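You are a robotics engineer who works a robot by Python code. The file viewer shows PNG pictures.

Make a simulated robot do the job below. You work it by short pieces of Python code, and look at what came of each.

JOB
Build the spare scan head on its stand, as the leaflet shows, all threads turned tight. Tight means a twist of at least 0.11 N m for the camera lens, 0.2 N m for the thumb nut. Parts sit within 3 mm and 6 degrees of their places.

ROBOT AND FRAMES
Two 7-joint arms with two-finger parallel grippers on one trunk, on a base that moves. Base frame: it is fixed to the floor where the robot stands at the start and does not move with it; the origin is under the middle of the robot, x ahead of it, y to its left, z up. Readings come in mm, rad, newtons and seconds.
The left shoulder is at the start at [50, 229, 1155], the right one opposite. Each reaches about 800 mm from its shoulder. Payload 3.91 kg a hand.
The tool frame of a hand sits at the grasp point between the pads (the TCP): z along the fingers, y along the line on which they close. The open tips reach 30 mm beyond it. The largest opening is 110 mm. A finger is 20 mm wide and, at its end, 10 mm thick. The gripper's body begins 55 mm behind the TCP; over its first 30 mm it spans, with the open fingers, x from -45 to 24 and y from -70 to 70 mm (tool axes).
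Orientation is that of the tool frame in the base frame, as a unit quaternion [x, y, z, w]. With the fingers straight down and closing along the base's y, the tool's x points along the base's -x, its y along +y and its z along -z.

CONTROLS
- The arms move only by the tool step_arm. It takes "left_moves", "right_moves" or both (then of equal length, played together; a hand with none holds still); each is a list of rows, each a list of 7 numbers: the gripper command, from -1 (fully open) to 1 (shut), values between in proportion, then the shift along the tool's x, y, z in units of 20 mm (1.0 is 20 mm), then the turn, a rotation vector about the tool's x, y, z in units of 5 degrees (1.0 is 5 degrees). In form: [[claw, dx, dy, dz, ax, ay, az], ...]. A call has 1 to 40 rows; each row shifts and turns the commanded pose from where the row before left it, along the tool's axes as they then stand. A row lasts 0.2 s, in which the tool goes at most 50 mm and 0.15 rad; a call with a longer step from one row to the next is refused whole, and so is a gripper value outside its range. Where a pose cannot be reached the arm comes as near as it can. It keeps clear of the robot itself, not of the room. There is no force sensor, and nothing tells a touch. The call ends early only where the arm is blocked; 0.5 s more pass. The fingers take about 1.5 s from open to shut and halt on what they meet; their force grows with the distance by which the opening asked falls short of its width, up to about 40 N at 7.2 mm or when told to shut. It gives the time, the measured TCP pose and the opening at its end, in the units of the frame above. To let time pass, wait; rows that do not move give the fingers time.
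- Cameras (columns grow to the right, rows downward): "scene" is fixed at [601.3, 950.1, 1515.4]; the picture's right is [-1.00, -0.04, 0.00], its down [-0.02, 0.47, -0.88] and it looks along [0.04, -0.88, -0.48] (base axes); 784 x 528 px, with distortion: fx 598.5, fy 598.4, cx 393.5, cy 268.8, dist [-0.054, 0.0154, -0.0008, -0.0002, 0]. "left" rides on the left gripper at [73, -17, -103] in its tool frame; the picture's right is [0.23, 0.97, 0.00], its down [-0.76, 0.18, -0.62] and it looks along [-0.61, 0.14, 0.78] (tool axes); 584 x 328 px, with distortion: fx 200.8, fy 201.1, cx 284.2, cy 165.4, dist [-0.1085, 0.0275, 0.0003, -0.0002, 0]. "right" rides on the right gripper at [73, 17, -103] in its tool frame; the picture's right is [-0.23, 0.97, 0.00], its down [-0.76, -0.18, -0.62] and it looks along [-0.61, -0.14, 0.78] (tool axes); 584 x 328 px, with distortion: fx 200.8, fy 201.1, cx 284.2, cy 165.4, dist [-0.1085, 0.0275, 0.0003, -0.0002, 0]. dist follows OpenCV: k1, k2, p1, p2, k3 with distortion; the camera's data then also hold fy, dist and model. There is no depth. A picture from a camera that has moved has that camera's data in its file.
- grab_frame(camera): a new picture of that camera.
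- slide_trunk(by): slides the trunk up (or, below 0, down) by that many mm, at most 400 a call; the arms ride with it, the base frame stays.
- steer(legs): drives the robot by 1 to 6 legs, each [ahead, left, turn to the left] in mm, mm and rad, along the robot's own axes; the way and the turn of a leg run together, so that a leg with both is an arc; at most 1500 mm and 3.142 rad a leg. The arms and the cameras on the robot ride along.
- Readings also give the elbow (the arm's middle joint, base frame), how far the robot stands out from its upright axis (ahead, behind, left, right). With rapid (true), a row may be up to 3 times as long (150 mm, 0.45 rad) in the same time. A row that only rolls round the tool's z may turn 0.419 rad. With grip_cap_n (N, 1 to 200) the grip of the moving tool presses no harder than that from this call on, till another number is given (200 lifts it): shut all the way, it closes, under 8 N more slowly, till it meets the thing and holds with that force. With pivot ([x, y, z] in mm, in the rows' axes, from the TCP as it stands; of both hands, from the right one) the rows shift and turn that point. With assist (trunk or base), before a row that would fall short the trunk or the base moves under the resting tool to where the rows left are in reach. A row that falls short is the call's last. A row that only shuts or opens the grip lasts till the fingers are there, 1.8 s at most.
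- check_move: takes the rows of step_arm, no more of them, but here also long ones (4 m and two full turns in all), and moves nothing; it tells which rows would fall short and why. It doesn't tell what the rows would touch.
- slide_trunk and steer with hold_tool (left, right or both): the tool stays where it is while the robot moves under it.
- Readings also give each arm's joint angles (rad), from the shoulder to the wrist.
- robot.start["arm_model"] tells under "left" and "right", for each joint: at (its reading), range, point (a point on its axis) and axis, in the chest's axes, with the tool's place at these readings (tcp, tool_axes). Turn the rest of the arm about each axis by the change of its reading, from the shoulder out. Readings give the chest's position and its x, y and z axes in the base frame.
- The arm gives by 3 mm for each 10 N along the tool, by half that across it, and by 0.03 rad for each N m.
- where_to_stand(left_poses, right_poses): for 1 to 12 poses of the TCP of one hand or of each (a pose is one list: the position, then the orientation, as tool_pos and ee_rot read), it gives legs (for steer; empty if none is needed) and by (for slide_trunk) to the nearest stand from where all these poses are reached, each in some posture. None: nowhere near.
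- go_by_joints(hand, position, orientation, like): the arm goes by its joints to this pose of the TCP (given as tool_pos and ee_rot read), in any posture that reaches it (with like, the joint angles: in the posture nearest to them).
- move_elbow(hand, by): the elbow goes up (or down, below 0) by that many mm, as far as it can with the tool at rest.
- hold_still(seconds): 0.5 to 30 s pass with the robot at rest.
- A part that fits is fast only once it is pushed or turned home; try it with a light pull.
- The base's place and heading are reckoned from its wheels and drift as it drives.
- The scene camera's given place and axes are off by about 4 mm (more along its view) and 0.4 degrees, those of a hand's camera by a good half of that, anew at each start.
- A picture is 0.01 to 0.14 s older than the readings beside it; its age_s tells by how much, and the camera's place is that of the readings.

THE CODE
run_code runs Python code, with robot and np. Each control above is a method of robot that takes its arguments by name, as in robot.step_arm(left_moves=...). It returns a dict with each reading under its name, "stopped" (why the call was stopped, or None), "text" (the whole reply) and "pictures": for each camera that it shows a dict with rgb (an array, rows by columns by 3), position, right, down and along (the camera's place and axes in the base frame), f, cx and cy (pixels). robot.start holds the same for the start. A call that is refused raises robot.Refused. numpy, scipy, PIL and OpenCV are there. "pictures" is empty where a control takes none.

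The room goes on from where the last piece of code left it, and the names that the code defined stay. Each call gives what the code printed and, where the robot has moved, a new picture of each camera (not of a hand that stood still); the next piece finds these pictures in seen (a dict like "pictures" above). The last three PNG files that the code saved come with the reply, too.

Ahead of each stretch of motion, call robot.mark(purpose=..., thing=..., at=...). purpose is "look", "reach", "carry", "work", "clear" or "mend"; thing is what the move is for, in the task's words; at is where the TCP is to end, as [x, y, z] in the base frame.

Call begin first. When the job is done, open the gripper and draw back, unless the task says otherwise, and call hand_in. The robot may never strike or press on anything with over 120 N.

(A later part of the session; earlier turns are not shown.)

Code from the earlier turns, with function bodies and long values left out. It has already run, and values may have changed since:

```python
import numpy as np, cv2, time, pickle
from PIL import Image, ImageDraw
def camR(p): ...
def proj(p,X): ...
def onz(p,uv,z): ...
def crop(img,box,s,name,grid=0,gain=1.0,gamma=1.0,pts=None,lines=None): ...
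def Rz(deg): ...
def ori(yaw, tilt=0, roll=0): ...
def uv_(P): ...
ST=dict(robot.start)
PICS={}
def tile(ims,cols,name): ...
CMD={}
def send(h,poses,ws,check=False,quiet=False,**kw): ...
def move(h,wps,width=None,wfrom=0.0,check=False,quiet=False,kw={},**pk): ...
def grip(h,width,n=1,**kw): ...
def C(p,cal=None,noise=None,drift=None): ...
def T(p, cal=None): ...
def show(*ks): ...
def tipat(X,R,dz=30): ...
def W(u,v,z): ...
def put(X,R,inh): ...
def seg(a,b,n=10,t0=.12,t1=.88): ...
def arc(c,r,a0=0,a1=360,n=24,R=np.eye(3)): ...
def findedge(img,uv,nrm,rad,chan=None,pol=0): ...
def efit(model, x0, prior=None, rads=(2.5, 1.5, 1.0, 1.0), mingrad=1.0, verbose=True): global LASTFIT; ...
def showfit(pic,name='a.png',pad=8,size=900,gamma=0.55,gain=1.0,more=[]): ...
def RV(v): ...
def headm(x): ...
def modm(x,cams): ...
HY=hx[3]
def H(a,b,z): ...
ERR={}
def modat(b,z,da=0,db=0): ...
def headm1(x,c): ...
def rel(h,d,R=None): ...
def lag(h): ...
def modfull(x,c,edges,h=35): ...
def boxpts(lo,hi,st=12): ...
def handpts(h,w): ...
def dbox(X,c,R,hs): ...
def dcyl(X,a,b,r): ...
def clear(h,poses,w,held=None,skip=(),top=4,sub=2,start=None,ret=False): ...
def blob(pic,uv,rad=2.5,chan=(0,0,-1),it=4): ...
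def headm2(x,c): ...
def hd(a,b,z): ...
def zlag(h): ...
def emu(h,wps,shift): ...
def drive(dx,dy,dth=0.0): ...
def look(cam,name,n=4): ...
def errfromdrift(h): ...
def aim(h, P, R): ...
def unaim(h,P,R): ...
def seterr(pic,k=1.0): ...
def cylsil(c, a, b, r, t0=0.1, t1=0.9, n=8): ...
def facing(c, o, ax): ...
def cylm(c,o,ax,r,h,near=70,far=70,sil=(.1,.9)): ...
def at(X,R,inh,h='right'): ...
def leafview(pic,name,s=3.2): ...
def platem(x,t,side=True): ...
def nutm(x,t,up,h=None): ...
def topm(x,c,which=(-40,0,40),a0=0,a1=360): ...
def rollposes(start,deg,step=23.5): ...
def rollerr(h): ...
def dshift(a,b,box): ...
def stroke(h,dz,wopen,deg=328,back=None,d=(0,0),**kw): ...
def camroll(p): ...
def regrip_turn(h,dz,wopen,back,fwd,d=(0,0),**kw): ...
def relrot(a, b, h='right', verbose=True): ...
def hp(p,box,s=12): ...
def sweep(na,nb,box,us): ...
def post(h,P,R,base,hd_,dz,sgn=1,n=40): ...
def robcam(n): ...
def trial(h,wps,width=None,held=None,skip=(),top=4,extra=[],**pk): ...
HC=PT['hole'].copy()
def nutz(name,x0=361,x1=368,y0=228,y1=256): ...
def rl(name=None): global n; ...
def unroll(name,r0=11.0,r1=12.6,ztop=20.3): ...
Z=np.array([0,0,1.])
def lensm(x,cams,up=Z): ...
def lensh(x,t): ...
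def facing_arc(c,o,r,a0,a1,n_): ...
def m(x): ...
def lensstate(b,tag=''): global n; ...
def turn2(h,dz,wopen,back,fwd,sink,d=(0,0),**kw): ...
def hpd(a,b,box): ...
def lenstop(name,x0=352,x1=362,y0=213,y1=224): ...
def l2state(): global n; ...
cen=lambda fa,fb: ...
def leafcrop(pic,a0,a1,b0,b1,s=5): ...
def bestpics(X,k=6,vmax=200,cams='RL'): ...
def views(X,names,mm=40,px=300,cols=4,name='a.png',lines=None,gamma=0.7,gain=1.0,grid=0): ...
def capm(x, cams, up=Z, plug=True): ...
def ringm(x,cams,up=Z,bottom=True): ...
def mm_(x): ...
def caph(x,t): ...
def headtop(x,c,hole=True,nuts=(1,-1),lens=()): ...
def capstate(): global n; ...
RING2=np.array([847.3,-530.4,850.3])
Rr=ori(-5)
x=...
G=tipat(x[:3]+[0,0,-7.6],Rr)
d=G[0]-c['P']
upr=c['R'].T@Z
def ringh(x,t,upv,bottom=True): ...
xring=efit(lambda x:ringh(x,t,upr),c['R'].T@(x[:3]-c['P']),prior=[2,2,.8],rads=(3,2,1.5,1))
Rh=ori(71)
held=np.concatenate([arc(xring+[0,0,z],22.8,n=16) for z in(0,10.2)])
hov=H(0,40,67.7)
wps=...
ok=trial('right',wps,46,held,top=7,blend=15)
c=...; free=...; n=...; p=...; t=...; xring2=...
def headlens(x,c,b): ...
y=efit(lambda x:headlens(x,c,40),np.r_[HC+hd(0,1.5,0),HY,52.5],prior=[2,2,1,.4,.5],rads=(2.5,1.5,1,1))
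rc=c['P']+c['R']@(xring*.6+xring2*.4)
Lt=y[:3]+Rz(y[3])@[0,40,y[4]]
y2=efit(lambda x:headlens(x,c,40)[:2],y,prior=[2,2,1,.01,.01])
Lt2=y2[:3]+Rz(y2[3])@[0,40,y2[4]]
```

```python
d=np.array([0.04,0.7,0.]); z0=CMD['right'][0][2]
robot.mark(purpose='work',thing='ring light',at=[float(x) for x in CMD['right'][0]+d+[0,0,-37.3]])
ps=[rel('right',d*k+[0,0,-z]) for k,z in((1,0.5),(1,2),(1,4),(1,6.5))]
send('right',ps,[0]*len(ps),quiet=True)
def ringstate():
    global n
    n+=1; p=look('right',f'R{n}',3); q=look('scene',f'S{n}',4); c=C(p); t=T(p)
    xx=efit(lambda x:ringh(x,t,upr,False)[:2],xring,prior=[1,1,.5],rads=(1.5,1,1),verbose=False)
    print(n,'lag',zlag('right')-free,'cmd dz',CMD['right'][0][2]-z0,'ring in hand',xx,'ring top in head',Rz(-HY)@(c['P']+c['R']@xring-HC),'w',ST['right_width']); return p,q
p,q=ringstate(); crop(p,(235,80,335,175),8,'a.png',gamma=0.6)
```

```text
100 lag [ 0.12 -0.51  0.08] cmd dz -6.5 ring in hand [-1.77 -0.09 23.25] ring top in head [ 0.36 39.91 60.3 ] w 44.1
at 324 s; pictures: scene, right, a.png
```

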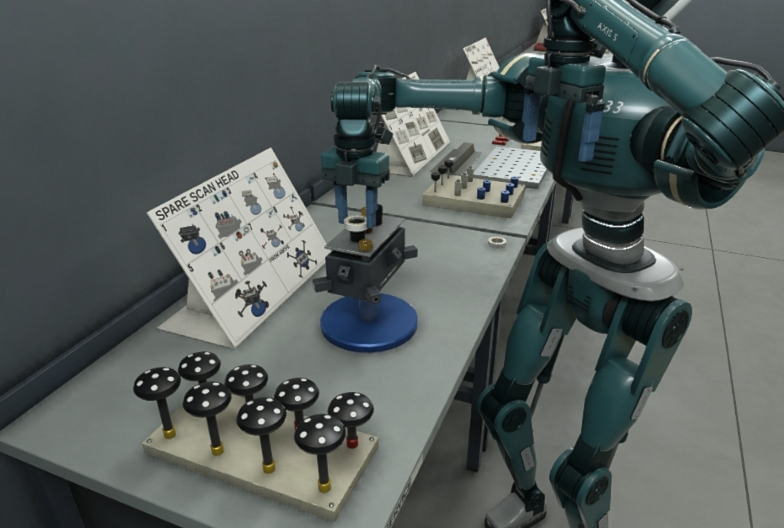

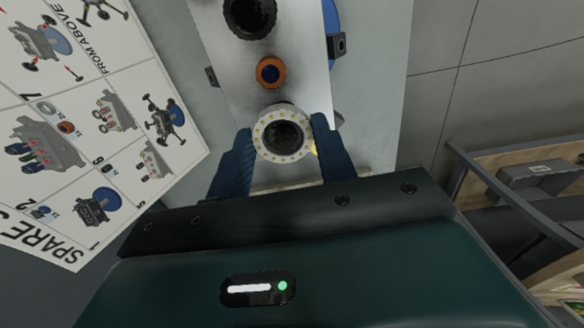

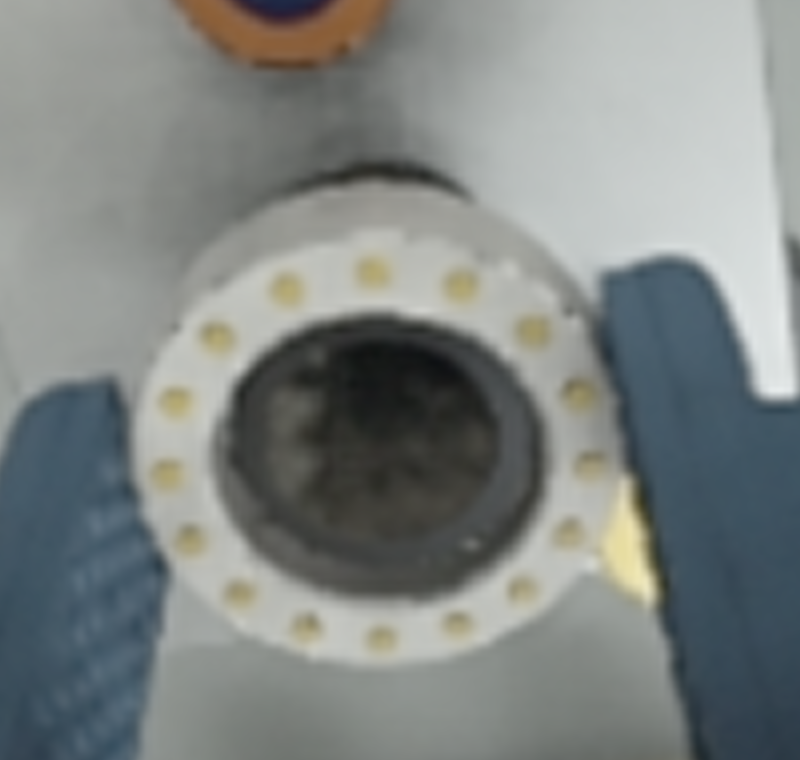

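```python
ps=[rel('right',[0,0,-z]) for z in(4,10,16,20)]
send('right',ps,[0]*len(ps),quiet=True); lg=zlag('right')-free; print(lg)
if lg[2]<1.2:
    ps=[rel('right',[0,0,-z]) for z in(3,6,9,11,13)]
    send('right',ps,[0]*len(ps),quiet=True)
p,q=ringstate(); crop(p,(235,80,335,175),8,'a.png',gamma=0.6)
uv=proj(C('S0'),H(0,20,25)); crop(q,(uv[0]-30,uv[1]-25,uv[0]+25,uv[1]+20),14,'b.png',gamma=0.7,grid=5)
```

```text
[ 0.26 -0.8   1.13]
101 lag [-0.44 -0.69  5.4 ] cmd dz -39.5 ring in hand [-1.04 -0.34 22.64] ring top in head [ 0.05 39.84 32.04] w 44.1
at 327 s; pictures: scene, right, a.png, b.png
```

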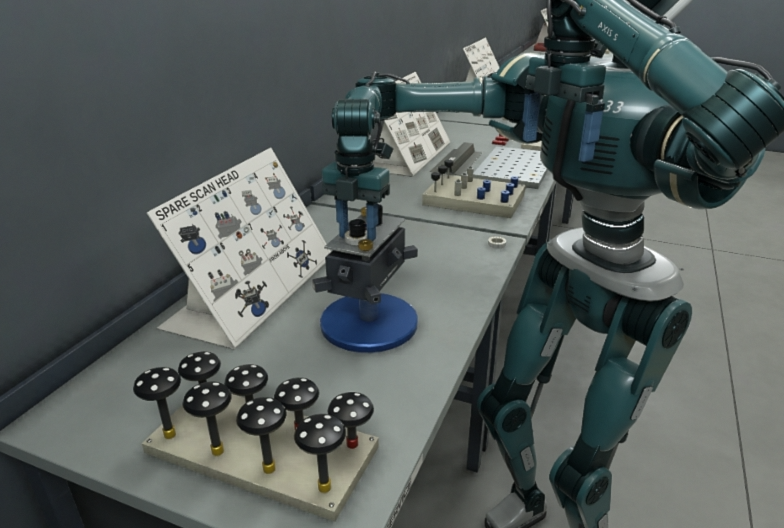

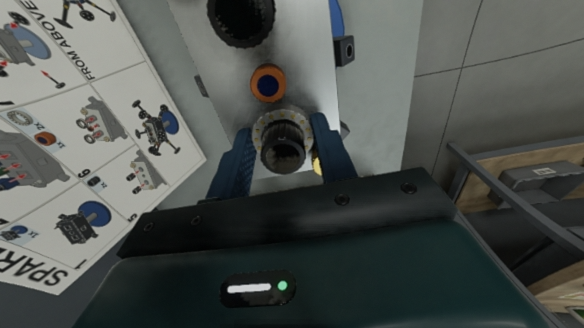

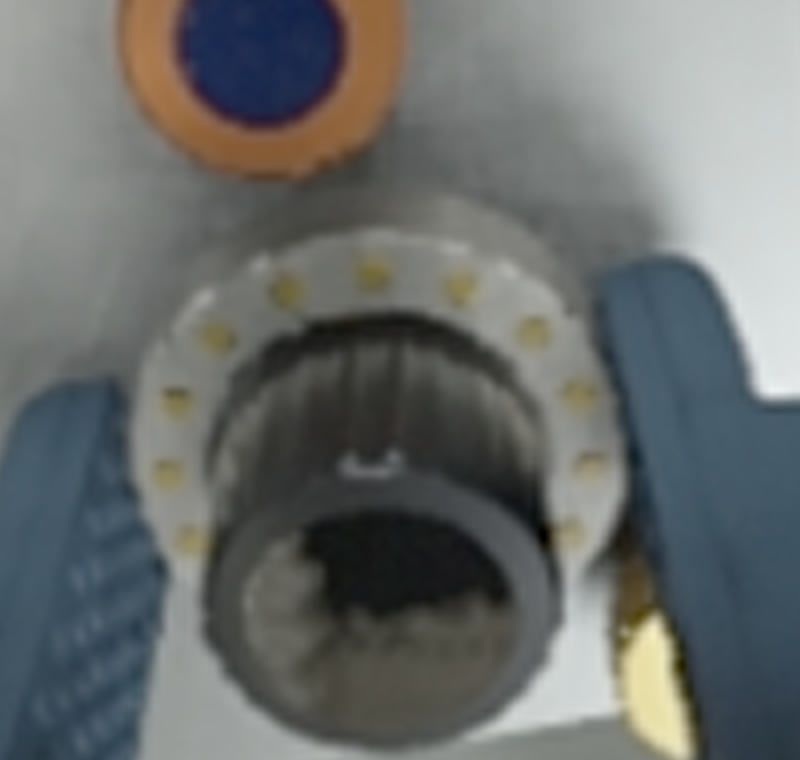

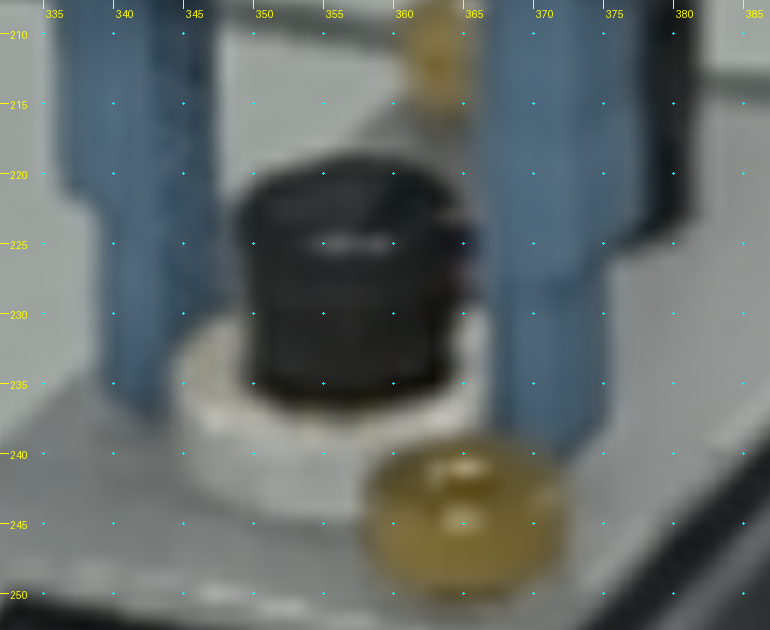

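```python
robot.mark(purpose='work',thing='ring light',at=[float(x) for x in CMD['right'][0]])
ps=[rel('right',[0,0,-2.5])]; send('right',ps,[0],quiet=True); p,q=ringstate()
print('hand pic',dshift('R101','R102',(248,60,290,102)),'scene',dshift('S101','S102',(334,205,349,240)),dshift('S101','S102',(343,232,358,247)))
lg=(zlag('right')-free)[2]
ps=[rel('right',[0,0,lg/2]),rel('right',[0,0,lg+1.4])]; send('right',ps,[0]*2,quiet=True); p,q=ringstate()
print('hand pic',dshift('R102','R103',(248,60,290,102)),'scene',dshift('S102','S103',(334,205,349,240)),dshift('S102','S103',(343,232,358,247)))
```

```text
102 lag [-0.24 -0.96  7.69] cmd dz -42.0 ring in hand [-1.48 -0.19 23.54] ring top in head [-0.36 40.14 32.13] w 44.1
hand pic (array([-0.02,  0.06], dtype=float32), 0.9976) scene (array([ 0.04, -0.02], dtype=float32), 0.9983) (array([0.02, 0.02], dtype=float32), 0.9993)
103 lag [-0.49 -0.75 -1.38] cmd dz -32.91264630391197 ring in hand [-1.49 -0.24 23.66] ring top in head [-0.41 40.14 32.17] w 44.1
hand pic (array([ 0.02, -0.06], dtype=float32), 0.9976) scene (array([-0.05,  0.04], dtype=float32), 0.9985) (array([-0.08, -0.04], dtype=float32), 0.9947)
at 328 s; pictures: scene
```

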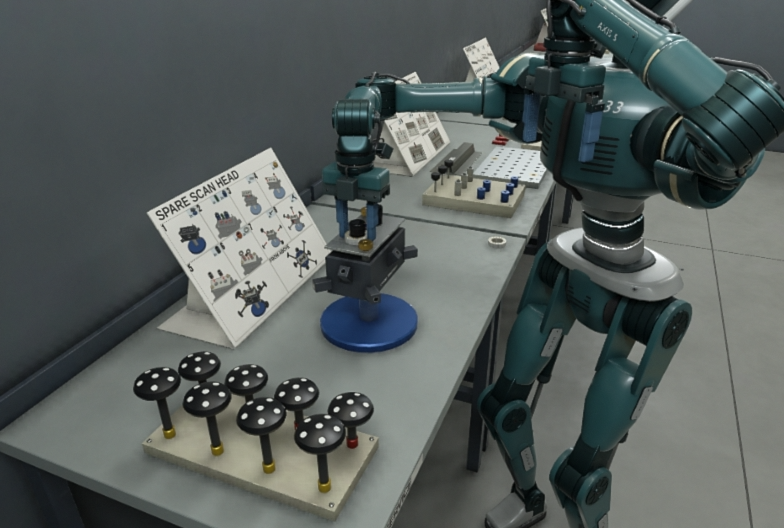

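```python
for nm,X in (('NR',H(-62,-102,-58)),('NL',H(-62,102,-58)),('FR',H(62,-102,-58)),('FL',H(62,102,-58)),('N',H(-63,0,-14)),('F',H(63,0,-14)),('L',H(0,103,-14)),('R',H(0,-103,-14))):
    # prefer views that face the mouth
    dd=Rz(-HY)@(X-HC); dv=np.array([np.sign(round(dd[0])),np.sign(round(dd[1])),0.]); dv/=np.linalg.norm(dv)
    dv=hd(*(dv*np.cos(np.radians(15))+[0,0,-0.26])) if len(nm)==2 else hd(*(dv*.707+[0,0,.707]))
    B=bestpics(X,200); out=[]; seen_=[]
    for D,k,u in B:
        c_=C(k); e=(c_['position']-X)/D
        if any(np.linalg.norm(c_['position']-s)<25 for s in seen_): continue
        seen_.append(c_['position']); out.append((k,D,round(float(e@dv),2)))
    print(nm,out[:22])
```

```text
NR [('R12', 185, -0.29), ('R10', 211, -0.29), ('R37', 229, -0.32), ('R7', 241, -0.53), ('R85', 244, -0.36), ('R70', 247, -0.41), ('R88', 253, -0.47), ('R84', 259, -0.32), ('R64', 272, -0.77), ('R5', 281, -0.51), ('R63', 287, -0.81), ('R62', 303, -0.83), ('R71', 329, -0.38), ('R1', 415, 0.02), ('L1', 426, 0.09), ('L39', 443, 0.19), ('L71', 510, 0.12), ('L13', 515, 0.25), ('L0', 566, 0.3)]
NL [('R42', 271, -0.55), ('R94', 275, -0.7), ('R13', 311, 0.01), ('R68', 317, -0.88), ('R27', 321, -0.74), ('R84', 335, -0.7), ('L39', 466, 0.03), ('R1', 495, -0.48), ('L13', 522, 0.2), ('L71', 530, -0.01)]
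FR [('R69', 223, -0.17), ('R38', 227, -0.3), ('R68', 228, -0.26), ('R94', 232, -0.6), ('R90', 237, -0.32), ('R27', 243, -0.43), ('R17', 264, -0.75), ('R26', 267, -0.42), ('R62', 284, -0.67), ('R7', 289, -0.93), ('R71', 312, -0.2), ('R5', 323, -0.87), ('L1', 512, -0.8), ('L39', 534, -0.76), ('L71', 592, -0.73), ('L13', 615, -0.8)]
FL [('R64', 233, -0.55), ('R65', 243, -0.63), ('R59', 252, -0.7), ('R6', 258, -0.74), ('R12', 271, -0.93), ('R68', 273, -0.49), ('R5', 282, -0.7), ('R10', 289, -0.9), ('R89', 317, -0.71), ('R13', 403, -0.9), ('L1', 518, -0.83), ('L39', 554, -0.86), ('L71', 609, -0.82)]
N [('R12', 129, 0.94), ('R7', 148, 0.81), ('R48', 179, 0.53), ('R94', 182, 0.54), ('R101', 182, 0.5), ('R17', 186, 0.26), ('R53', 186, 0.41), ('R5', 196, 0.8), ('R64', 201, 0.28), ('R42', 206, 0.64), ('R100', 209, 0.53), ('R63', 210, 0.23), ('R80', 211, 0.33), ('R27', 223, 0.46), ('R33', 233, 0.33), ('R84', 242, 0.53), ('R68', 249, 0.02), ('L1', 384, 1.0), ('R1', 406, 0.77), ('L39', 411, 0.99), ('L71', 475, 0.99), ('L13', 481, 0.99)]
F [('R17', 173, 0.44), ('R68', 188, 0.82), ('R48', 194, 0.33), ('R78', 194, 0.56), ('R101', 195, 0.34), ('R21', 202, 0.48), ('R100', 220, 0.39), ('R89', 222, 0.51), ('R42', 231, 0.3), ('L1', 479, -0.17), ('L39', 510, -0.2), ('L71', 563, -0.07)]
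L [('R7', 171, 0.35), ('R62', 182, 0.58), ('R63', 186, 0.47), ('R64', 193, 0.36), ('R12', 208, -0.04), ('R5', 212, 0.47), ('R10', 224, 0.05), ('R68', 258, 0.05), ('R26', 306, -0.03), ('R13', 333, 0.05), ('L1', 445, 0.25), ('R1', 476, 0.11), ('L39', 481, 0.18), ('L71', 537, 0.28)]
R [('R38', 176, 0.85), ('R27', 184, 0.78), ('R12', 185, 0.12), ('R70', 185, 0.82), ('R89', 193, 0.72), ('R10', 205, 0.2), ('R26', 210, 0.76), ('R7', 232, -0.1), ('R63', 237, 0.06), ('R62', 255, -0.02), ('R5', 265, 0.05), ('R71', 271, 0.8), ('L1', 438, 0.31), ('L39', 459, 0.35), ('L71', 517, 0.43), ('L13', 540, 0.25)]
at 328 s; pictures: none, as the robot has not moved
```

```python
def views2(items,mm=30,px=280,cols=4,name='a.png',gamma=0.55,gain=1.0,lines=None):
    ims=[]
    for k,X in items:
        c_=C(k); u=proj(c_,X); D=((np.asarray(X)-c_['position'])@camR(c_).T)[2]; hf=mm*c_['f']/D
        L=None if lines is None else [proj(c_,l) for l in lines(c_)]
        im=crop(PICS[k],(u[0]-hf,u[1]-hf,u[0]+hf,u[1]+hf),px/2/hf,None,gamma=gamma,gain=gain,lines=L); ImageDraw.Draw(im).text((5,px-14),k,fill=(255,0,0)); ims.append(im)
    tile(ims,cols,name)
NR,NL,FR,FL=H(-58,-98,-58),H(-58,98,-58),H(58,-98,-58),H(58,98,-58)
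views2([(k,NR) for k in('R12','R37','R7','R85','R88','R84','R1','S97')]+[(k,NL) for k in('R42','R13','L13','S97')]+[(k,FR) for k in('R69','R38','R90','R71')]+[(k,FL) for k in('R64','R59','R68','S97')],32,name='a.png')
N_,F_,L_,R_=H(-60,0,-16),H(60,0,-16),H(0,100,-16),H(0,-100,-16)
views2([(k,N_) for k in('R12','R7','R94','R5')]+[(k,F_) for k in('R17','R68','R78','R89')]+[(k,L_) for k in('R7','R62','R5','S97')]+[(k,R_) for k in('R38','R12','R70','R89')],25,name='b.png')
```

```text
at 328 s; pictures: a.png, b.png
```

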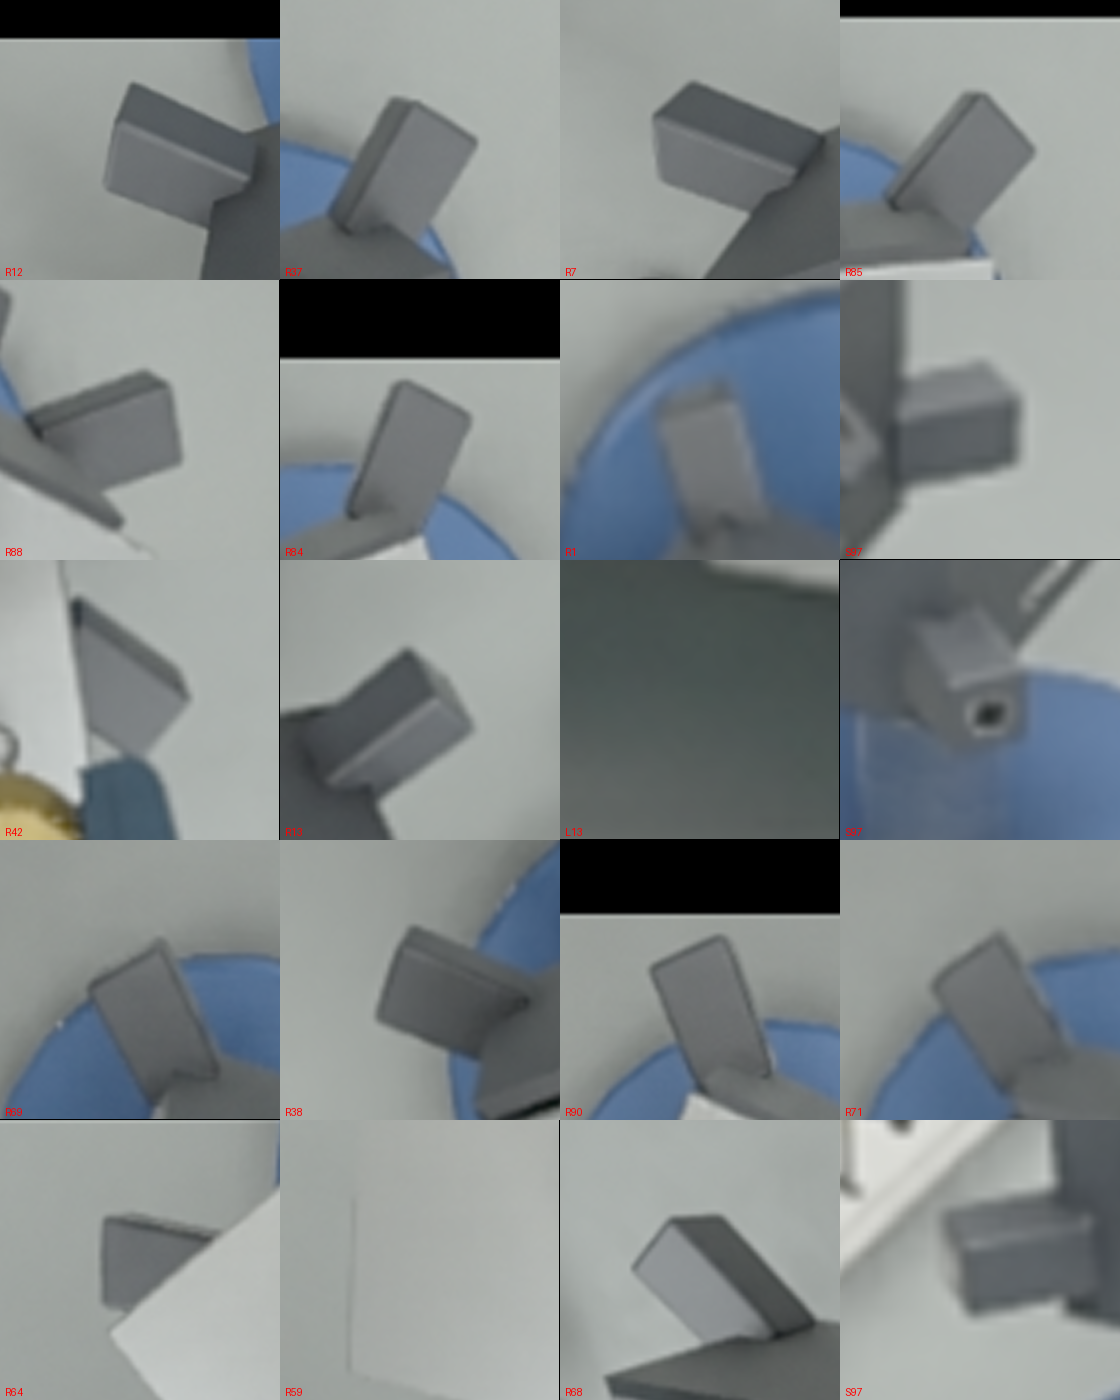

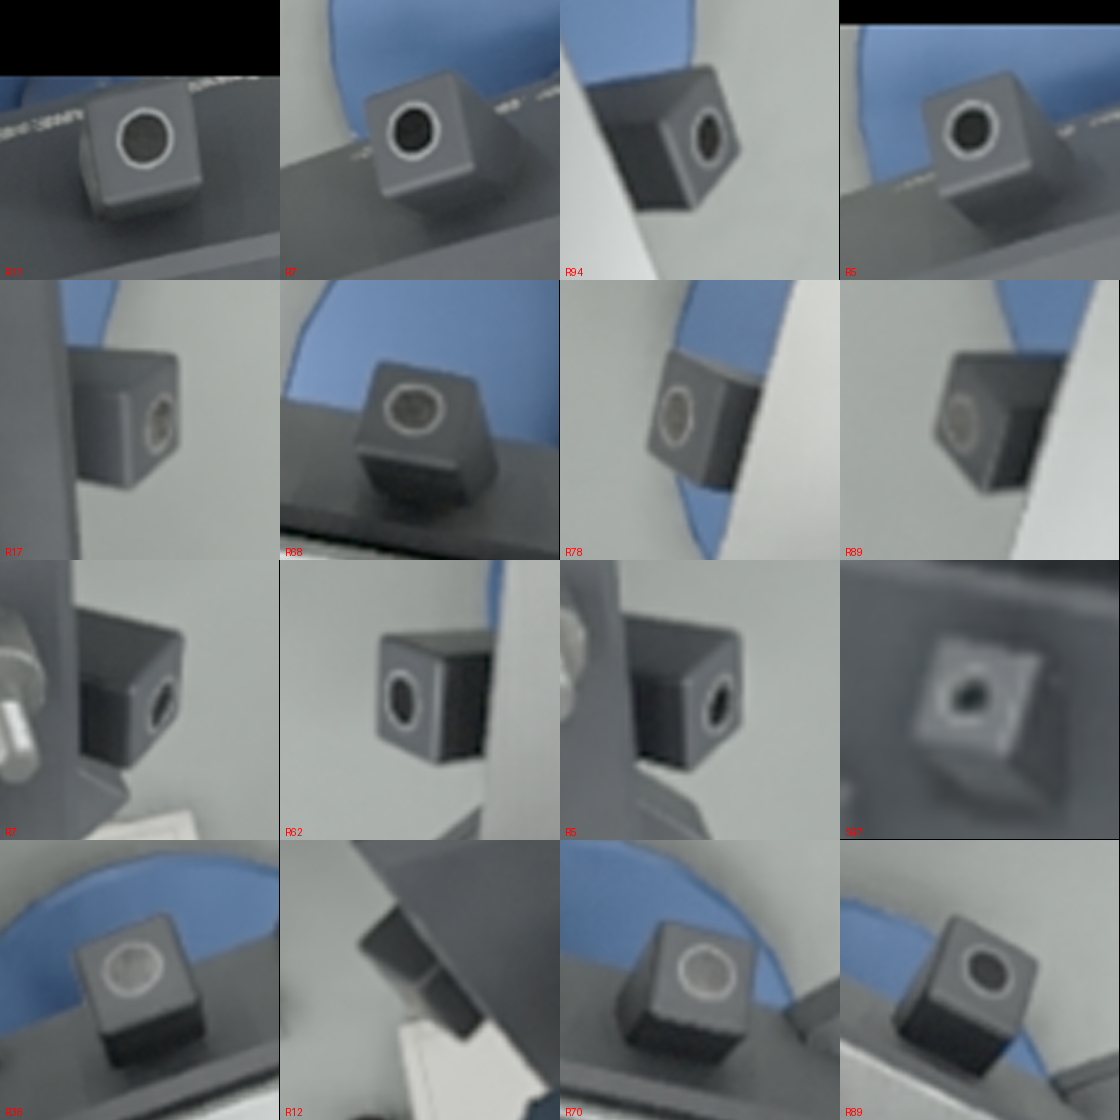

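```python
def sockframe(M,az,el):
    d=np.array([np.cos(np.radians(el))*np.cos(np.radians(az)),np.cos(np.radians(el))*np.sin(np.radians(az)),np.sin(np.radians(el))])
    s=np.array([-np.sin(np.radians(az)),np.cos(np.radians(az)),0]); u=np.cross(d,s); return np.array(M,float),np.c_[s,u,d]   # x side, y up, z outward
def socks(g):
    an,zn,en,bl_,zl,el,ac,bc,zc,az,ec=g[:11]
    S={'N':sockframe([-an,0,zn],180,en),'F':sockframe([an,0,zn],0,en),'L':sockframe([0,bl_,zl],90,el),'R':sockframe([0,-bl_,zl],-90,el),
       'FL':sockframe([ac,bc,zc],az,ec),'FR':sockframe([ac,-bc,zc],-az,ec),'NL':sockframe([-ac,bc,zc],180-az,ec),'NR':sockframe([-ac,-bc,zc],az-180,ec)}
    return S
def occl(eye,X,lo=(-47,-87,-74),hi=(47,87,21)):
    d=eye-X; lo=np.array(lo,float); hi=np.array(hi,float)
    with np.errstate(divide='ignore',invalid='ignore'):
        t0=(lo-X)/d; t1=(hi-X)/d
    tn=np.minimum(t0,t1).max(1); tf=np.maximum(t0,t1).min(1); return (tf>np.maximum(tn,0))&(tn<1)
def bossedges(M,F,s,eye,L=22):
    # list of (p0,p1) in head coords of visible edges, and whether the mouth faces the eye
    e=F.T@(eye-M); h2=s/2; vis={'m':e[2]>0,'+x':e[0]>h2,'-x':e[0]<-h2,'+y':e[1]>h2,'-y':e[1]<-h2}; out=[]
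    nrm=np.linalg.norm(e); graz={'m':abs(e[2])/nrm,'+x':abs(e[0]-h2)/nrm,'-x':abs(e[0]+h2)/nrm,'+y':abs(e[1]-h2)/nrm,'-y':abs(e[1]+h2)/nrm}
    def ok(a,b): return (vis[a]!=vis[b] or vis[a]) and all(graz[k]>0.17 or not vis[k] for k in(a,b))
    for sx,a in((1,'+x'),(-1,'-x')):
        if ok('m',a): out.append(([sx*h2,-h2,0],[sx*h2,h2,0],vis['m']!=vis[a]))
        for sy,b in((1,'+y'),(-1,'-y')):
            if ok(a,b): out.append(([sx*h2,sy*h2,0],[sx*h2,sy*h2,-L],vis[a]!=vis[b]))
    for sy,b in((1,'+y'),(-1,'-y')):
        if ok('m',b): out.append(([-h2,sy*h2,0],[h2,sy*h2,0],vis['m']!=vis[b]))
    return out,e[2]/nrm
def toH(X,o=None,yaw=None): return (np.asarray(X)-(HC if o is None else o))@Rz(HY if yaw is None else yaw)
g0=np.array([63,-14,45,103,-14,45,65,105,-62,45,-15,20,4.6])
VW={'NR':['R12','R37','R7','R85','R88','R84','S97'],'NL':['R13','S97','R42'],'FR':['R69','R38','R90','R71'],'FL':['R68','S97','R64'],'N':['R12','R7','R94','R5'],'F':['R17','R68','R78','R89'],'L':['R7','R62','R5','S97'],'R':['R38','R70','R89']}
def drawsock(g,k,c_):
    M,F=socks(g)[k]; eye=toH(c_['position']); E,f=bossedges(M,F,g[11],eye)
    L=[HC+(M+np.array([a,b],float)@F.T)@Rz(HY).T for a,b,_ in E]
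    if f>0: L.append(HC+arc(M,g[12],n=30,R=F)@Rz(HY).T)
    return L
def sockview(g,keys,name,px=200,cols=6):
    ims=[]
    for k in keys:
        for v in VW[k]:
            c_=C(v); M,F=socks(g)[k]; X=H(*(M-F[:,2]*8)); u=proj(c_,X); D=((X-c_['position'])@camR(c_).T)[2]; hf=25*c_['f']/D
            im=crop(PICS[v],(u[0]-hf,u[1]-hf,u[0]+hf,u[1]+hf),px/2/hf,None,gamma=.55,lines=[proj(c_,l) for l in drawsock(g,k,c_)]); ImageDraw.Draw(im).text((5,px-14),k+' '+v,fill=(255,0,0)); ims.append(im)
    tile(ims,cols,name)
sockview(g0,['NR','NL','FR','FL'],'a.png'); sockview(g0,['N','F','L','R'],'b.png')
```

```text
at 328 s; pictures: a.png, b.png
```

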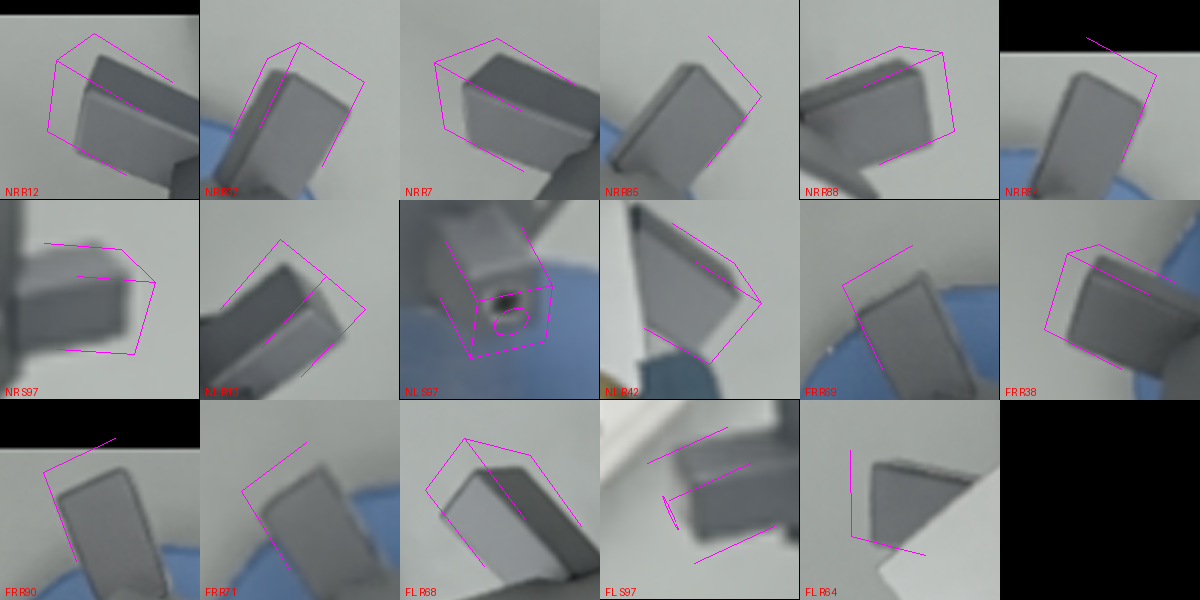

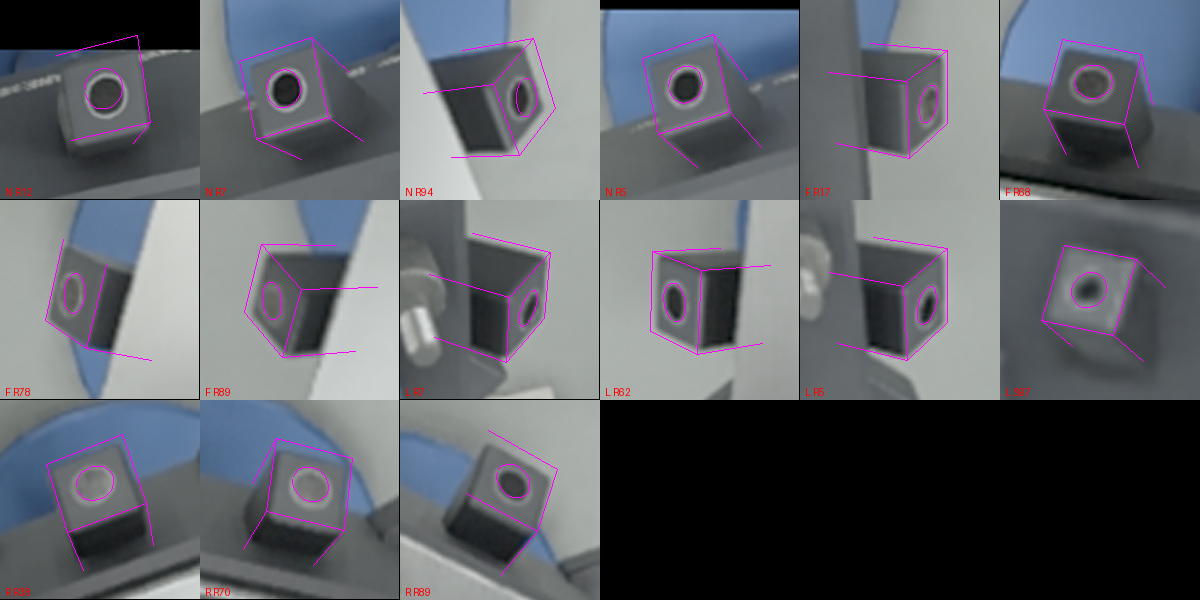

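```python
def sockcurves(g,k,c_,o,yaw,eye0,g_vis,L=20,ring=True,mask=None):
    M,F=socks(g)[k]; M0,F0=socks(g_vis)[k]; E0,f=bossedges(M0,F0,g_vis[11],eye0,L); sc=g[11]/g_vis[11]; Rr_=Rz(yaw); out=[]
    for a,b,sil in E0:
        if not sil: continue
        P0=seg(a,b,8,.15,.85); X0=M0+P0@F0.T; m=~occl(eye0,X0)
        if mask is not None: m&=mask(X0)
        if m.sum()<4: continue
        P=P0[m]*[sc,sc,1]; out.append((c_,o+(M+P@F.T)@Rr_.T))
    if ring and f>0.3 and c_['cam']!='scene':
        X0=arc(M0,g_vis[12],n=16,R=F0)
        if not occl(eye0,X0).any(): out.append((c_,o+arc(M,g[12],n=16,R=F)@Rr_.T,dict(chan=(1/3,1/3,1/3),pol=1 if True else 0)))
    return out
pl=sorted({v for k in VW for v in VW[k]}); CC={v:C(v) for v in pl}; EY={v:toH(CC[v]['position']) for v in pl}
g1=np.array([63,-14,45,103,-14,45,61,101,-60,45,-15,18,4.6])
def inimg(c_): 
    def f(X0):
        u=proj(c_,HC+X0@Rz(HY).T); return (u[:,1]>3)&(u[:,0]>3)&(u[:,0]<c_['rgb'].shape[1]-3)
    return f
def allm(x,gv,ring=False):
    out=[]
    for k in VW:
        for v in VW[k]:
            i=pl.index(v); out+=sockcurves(x[:13],k,CC[v],HC+x[13:16]+x[17+3*i:20+3*i],HY+x[16],EY[v],gv,ring=ring,mask=inimg(CC[v]))
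    return out
x0=np.r_[g1,0,0,0,0,np.zeros(3*len(pl))]; pr=np.r_[3,3,8,3,3,8,4,4,4,5,8,2,.3,.7,.7,.3,.3,[0.6]*(3*len(pl))]
t0=time.time(); xs=efit(lambda x:allm(x,g1),x0,prior=pr,rads=(2.5,1.5),verbose=False); print(time.time()-t0,xs[:17])
sockview(xs[:13],['NR','NL','FR','FL'],'a.png'); sockview(xs[:13],['N','F','L','R'],'b.png')
```

```text
349.39007663726807 [ 62.18 -14.08  44.81 102.02 -13.3   46.33  62.2  102.03 -57.24  45.08  -1.65  18.66   4.6    0.24   0.07   0.02   0.05]
at 328 s; pictures: a.png, b.png
```

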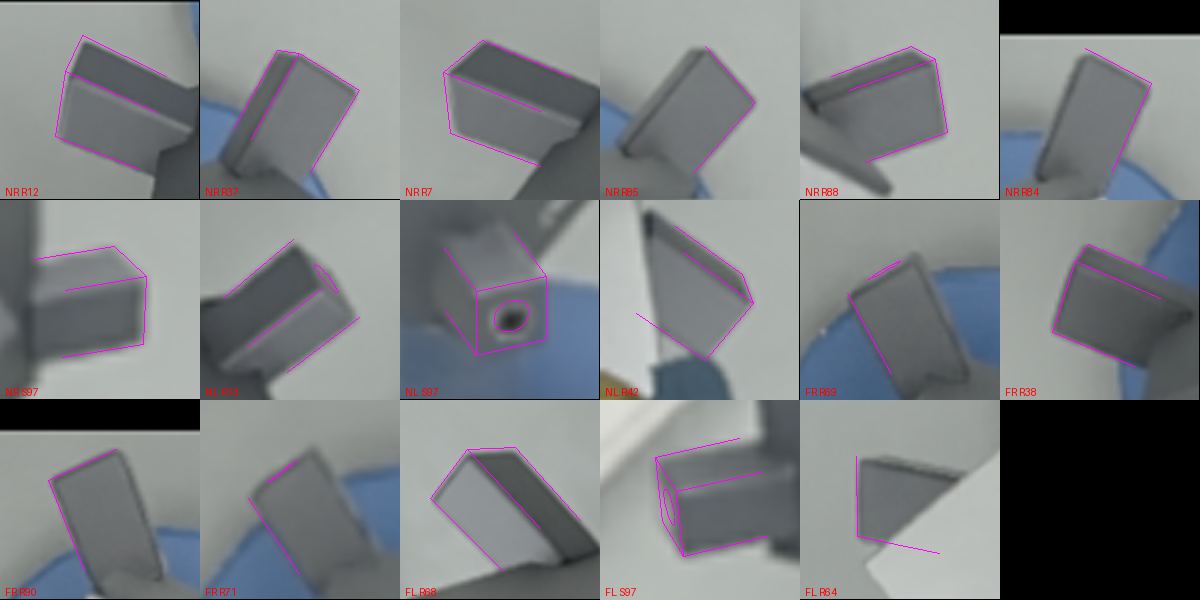

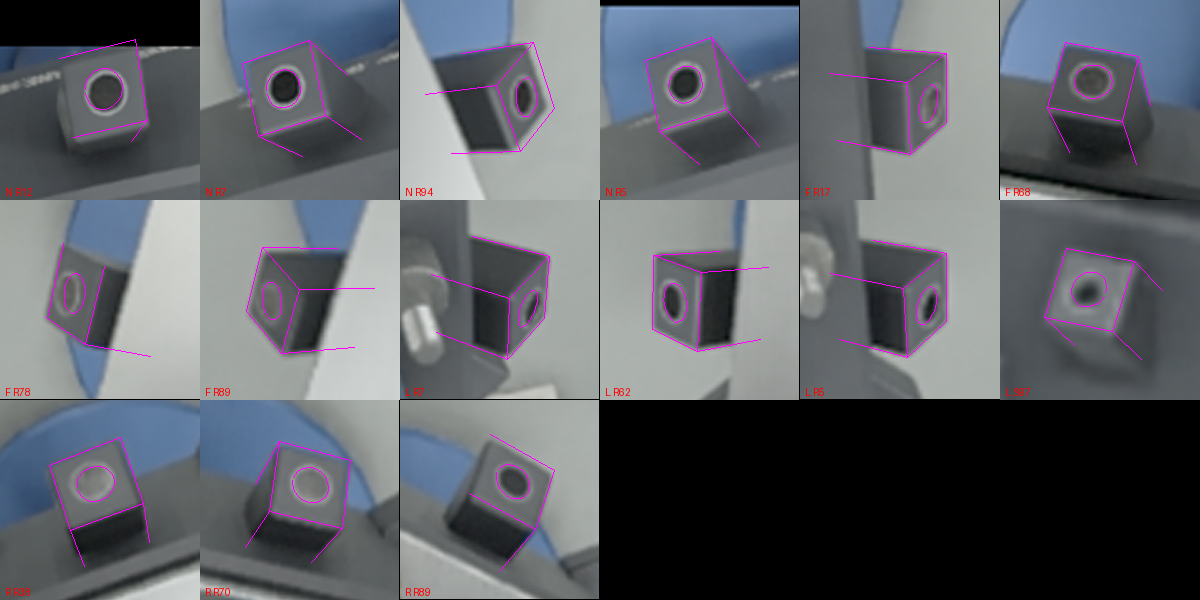

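```python
GS=np.array([62.1,-13.9,45,102.1,-13.9,45,62.1,102.1,-57.0,45,0,18.3,4.6])
RK=W(700,535,920); B=bestpics(RK,300); seen_=[]; o=[]
for D,k,u in B:
    c_=C(k)
    if any(np.linalg.norm(c_['position']-s)<25 for s in seen_): continue
    seen_.append(c_['position']); o.append((k,D,u.tolist()))
print(o)
views2([(k[0],RK) for k in o[:12]],200,px=400,cols=3,name='a.png',gamma=0.7)
n+=1; q=look('scene',f'S{n}',12); crop(q,(125,340,390,525),4.6,'b.png',gamma=0.7,grid=10); print(n)
```

```text
[('R63', 417, [72.0, 97.0]), ('R64', 437, [121.0, 154.0]), ('R65', 453, [169.0, 191.0]), ('R13', 551, [526.0, 72.0])]
104
at 328 s; pictures: a.png, b.png
```

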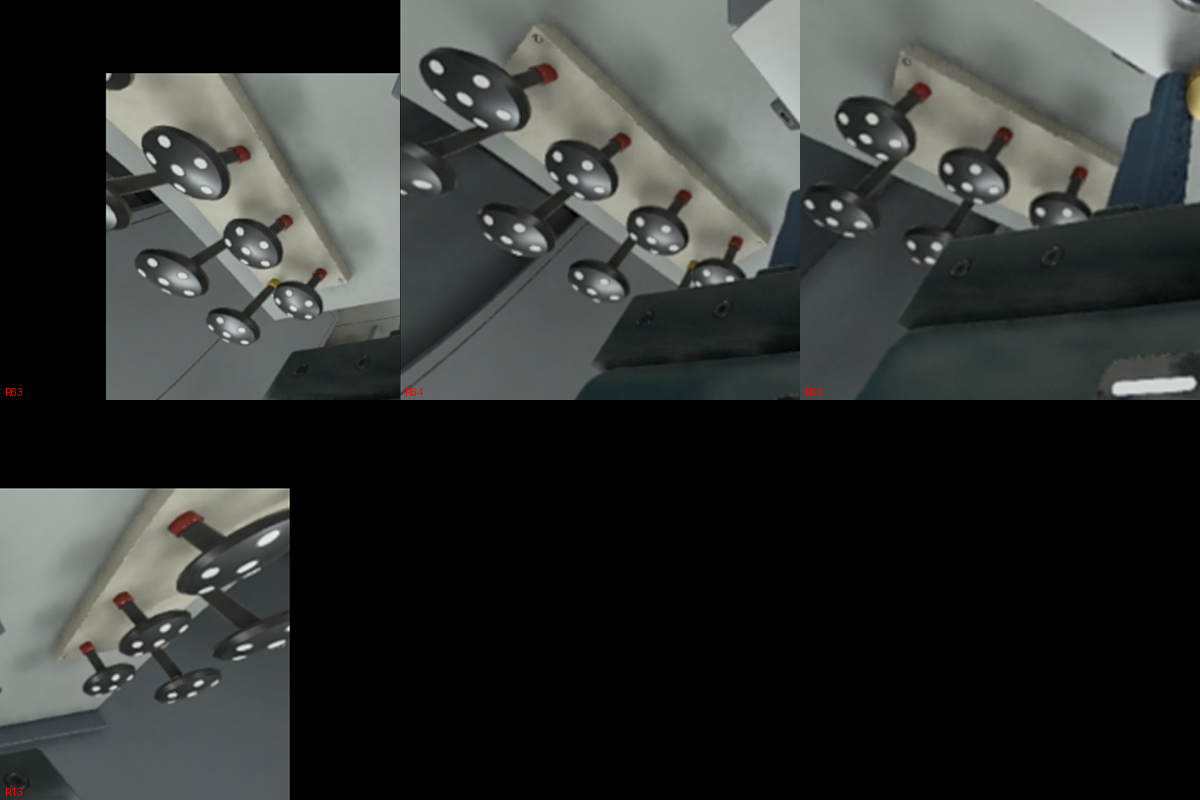

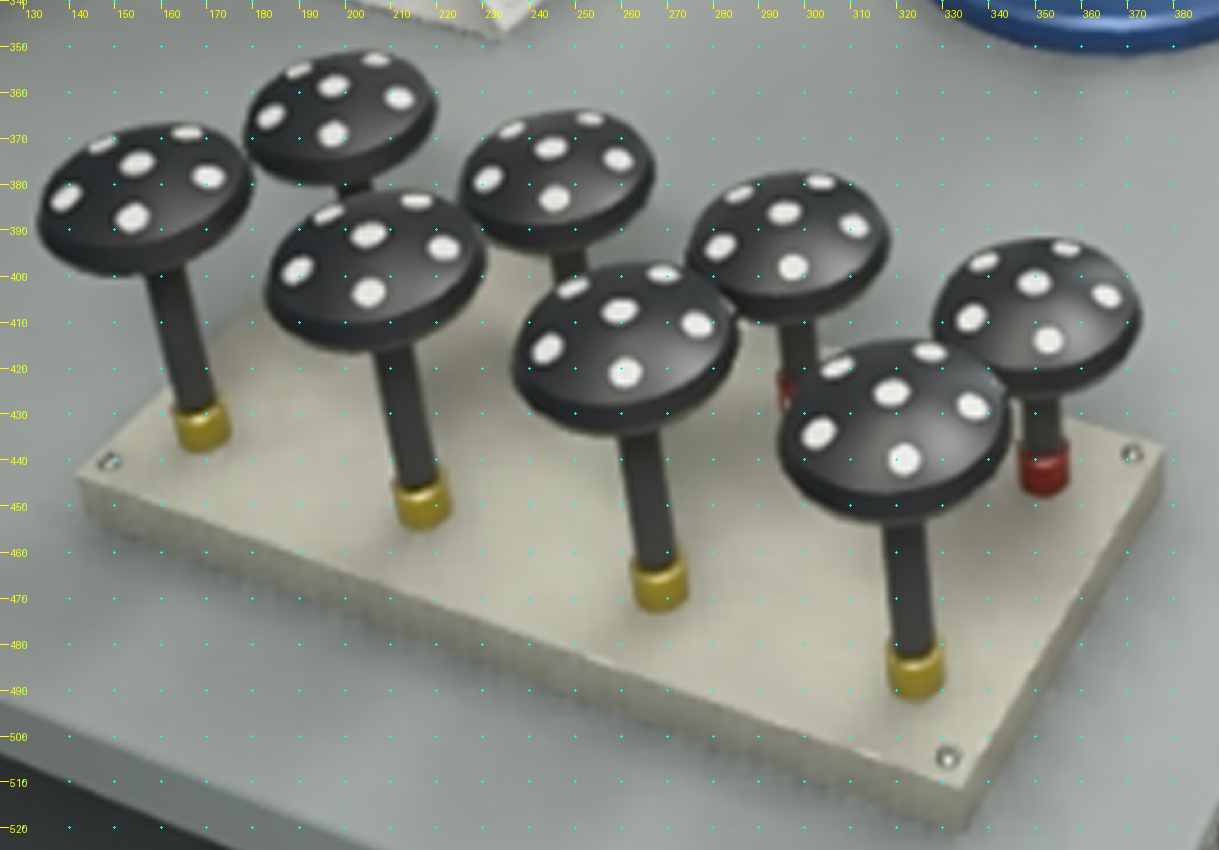

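```python
crop(PICS['R64'],(0,80,230,240),5,'a.png',gamma=0.6,grid=10)
crop(PICS['R13'],(430,0,584,150),6.5,'b.png',gamma=0.55,grid=10)
crop(PICS['R63'],(0,10,160,200),5,'c.png',gamma=0.55,grid=10)
```

```text
at 328 s; pictures: a.png, b.png, c.png
```

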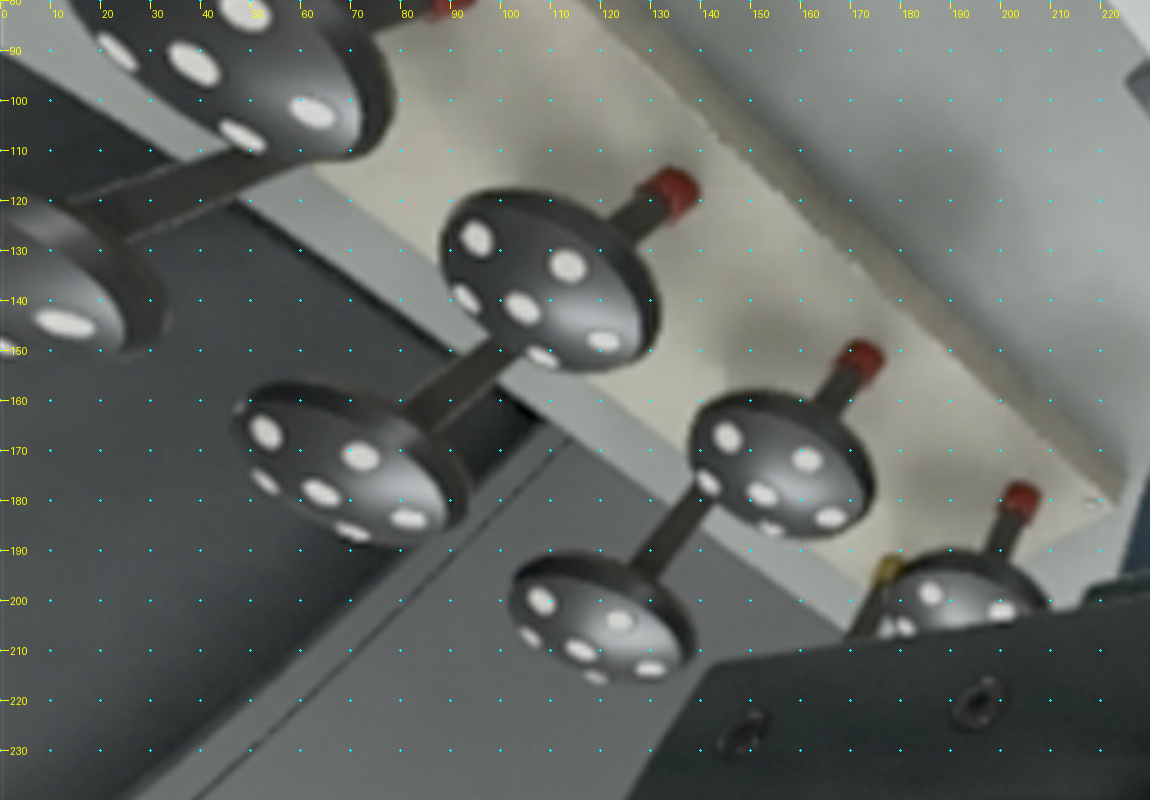

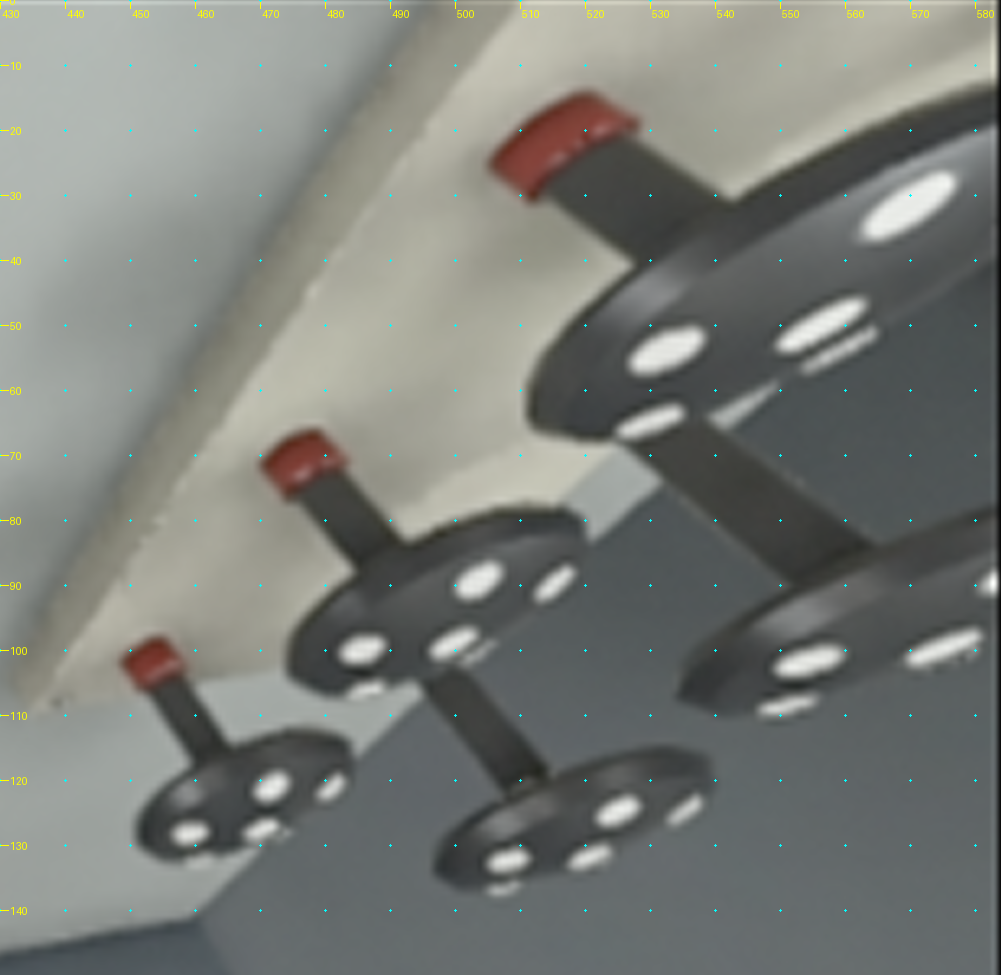

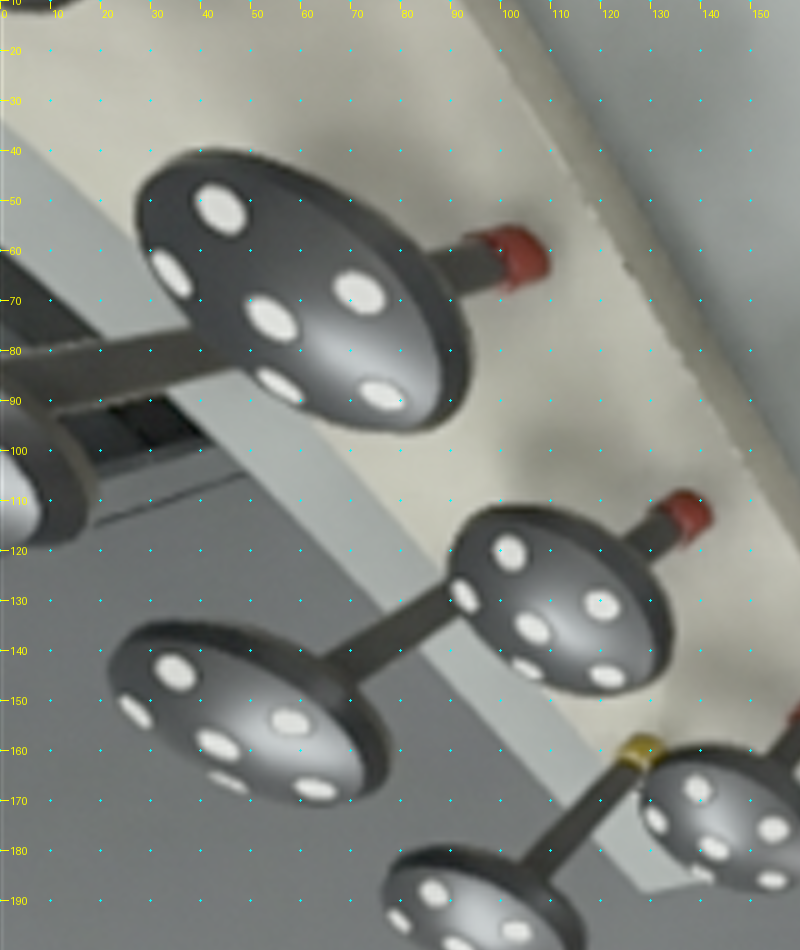

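```python
sc=dict(y4=(154.5,375.3),y3=(205,390.8),y2=(259.8,407.4),y1=(318.8,425.3),r4=(197.5,358.5),r3=(244.8,372),r2=(295.5,386.2),r1=(349.8,401.4))
cS=C('S104')
for k,u in sc.items():
    X=onz(cS,u,975 if k[0]=='y' else 940); print(k,uv_(X).round(0),[(v,proj(C(v),X).round(0).tolist()) for v in('R64','R63','R13')])
print(uv_(C('R64')['position']),uv_(C('R63')['position']),uv_(C('R13')['position']))
```

```text
y4 [821. 593. 975.] [('R64', [-18.0, 134.0]), ('R63', [-597.0, -170.0]), ('R13', [520.0, 131.0])]
y3 [731. 592. 975.] [('R64', [65.0, 177.0]), ('R63', [-54.0, 93.0]), ('R13', [573.0, 99.0])]
y2 [641. 591. 975.] [('R64', [117.0, 208.0]), ('R63', [44.0, 158.0]), ('R13', [739.0, 20.0])]
y1 [550. 591. 975.] [('R64', [158.0, 233.0]), ('R63', [92.0, 199.0]), ('R13', [2170.0, -623.0])]
r4 [824. 499. 940.] [('R64', [40.0, 86.0]), ('R63', [-104.0, -78.0]), ('R13', [467.0, 127.0])]
r3 [734. 499. 940.] [('R64', [106.0, 137.0]), ('R63', [57.0, 69.0]), ('R13', [495.0, 99.0])]
r2 [643. 498. 940.] [('R64', [154.0, 174.0]), ('R63', [109.0, 132.0]), ('R13', [548.0, 51.0])]
r1 [553. 497. 940.] [('R64', [193.0, 204.0]), ('R63', [145.0, 177.0]), ('R13', [766.0, -107.0])]
[ 711.19  190.17 1188.14] [ 720.39  215.07 1187.43] [ 411.16  135.56 1165.55]
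at 328 s; pictures: none, as the robot has not moved
```

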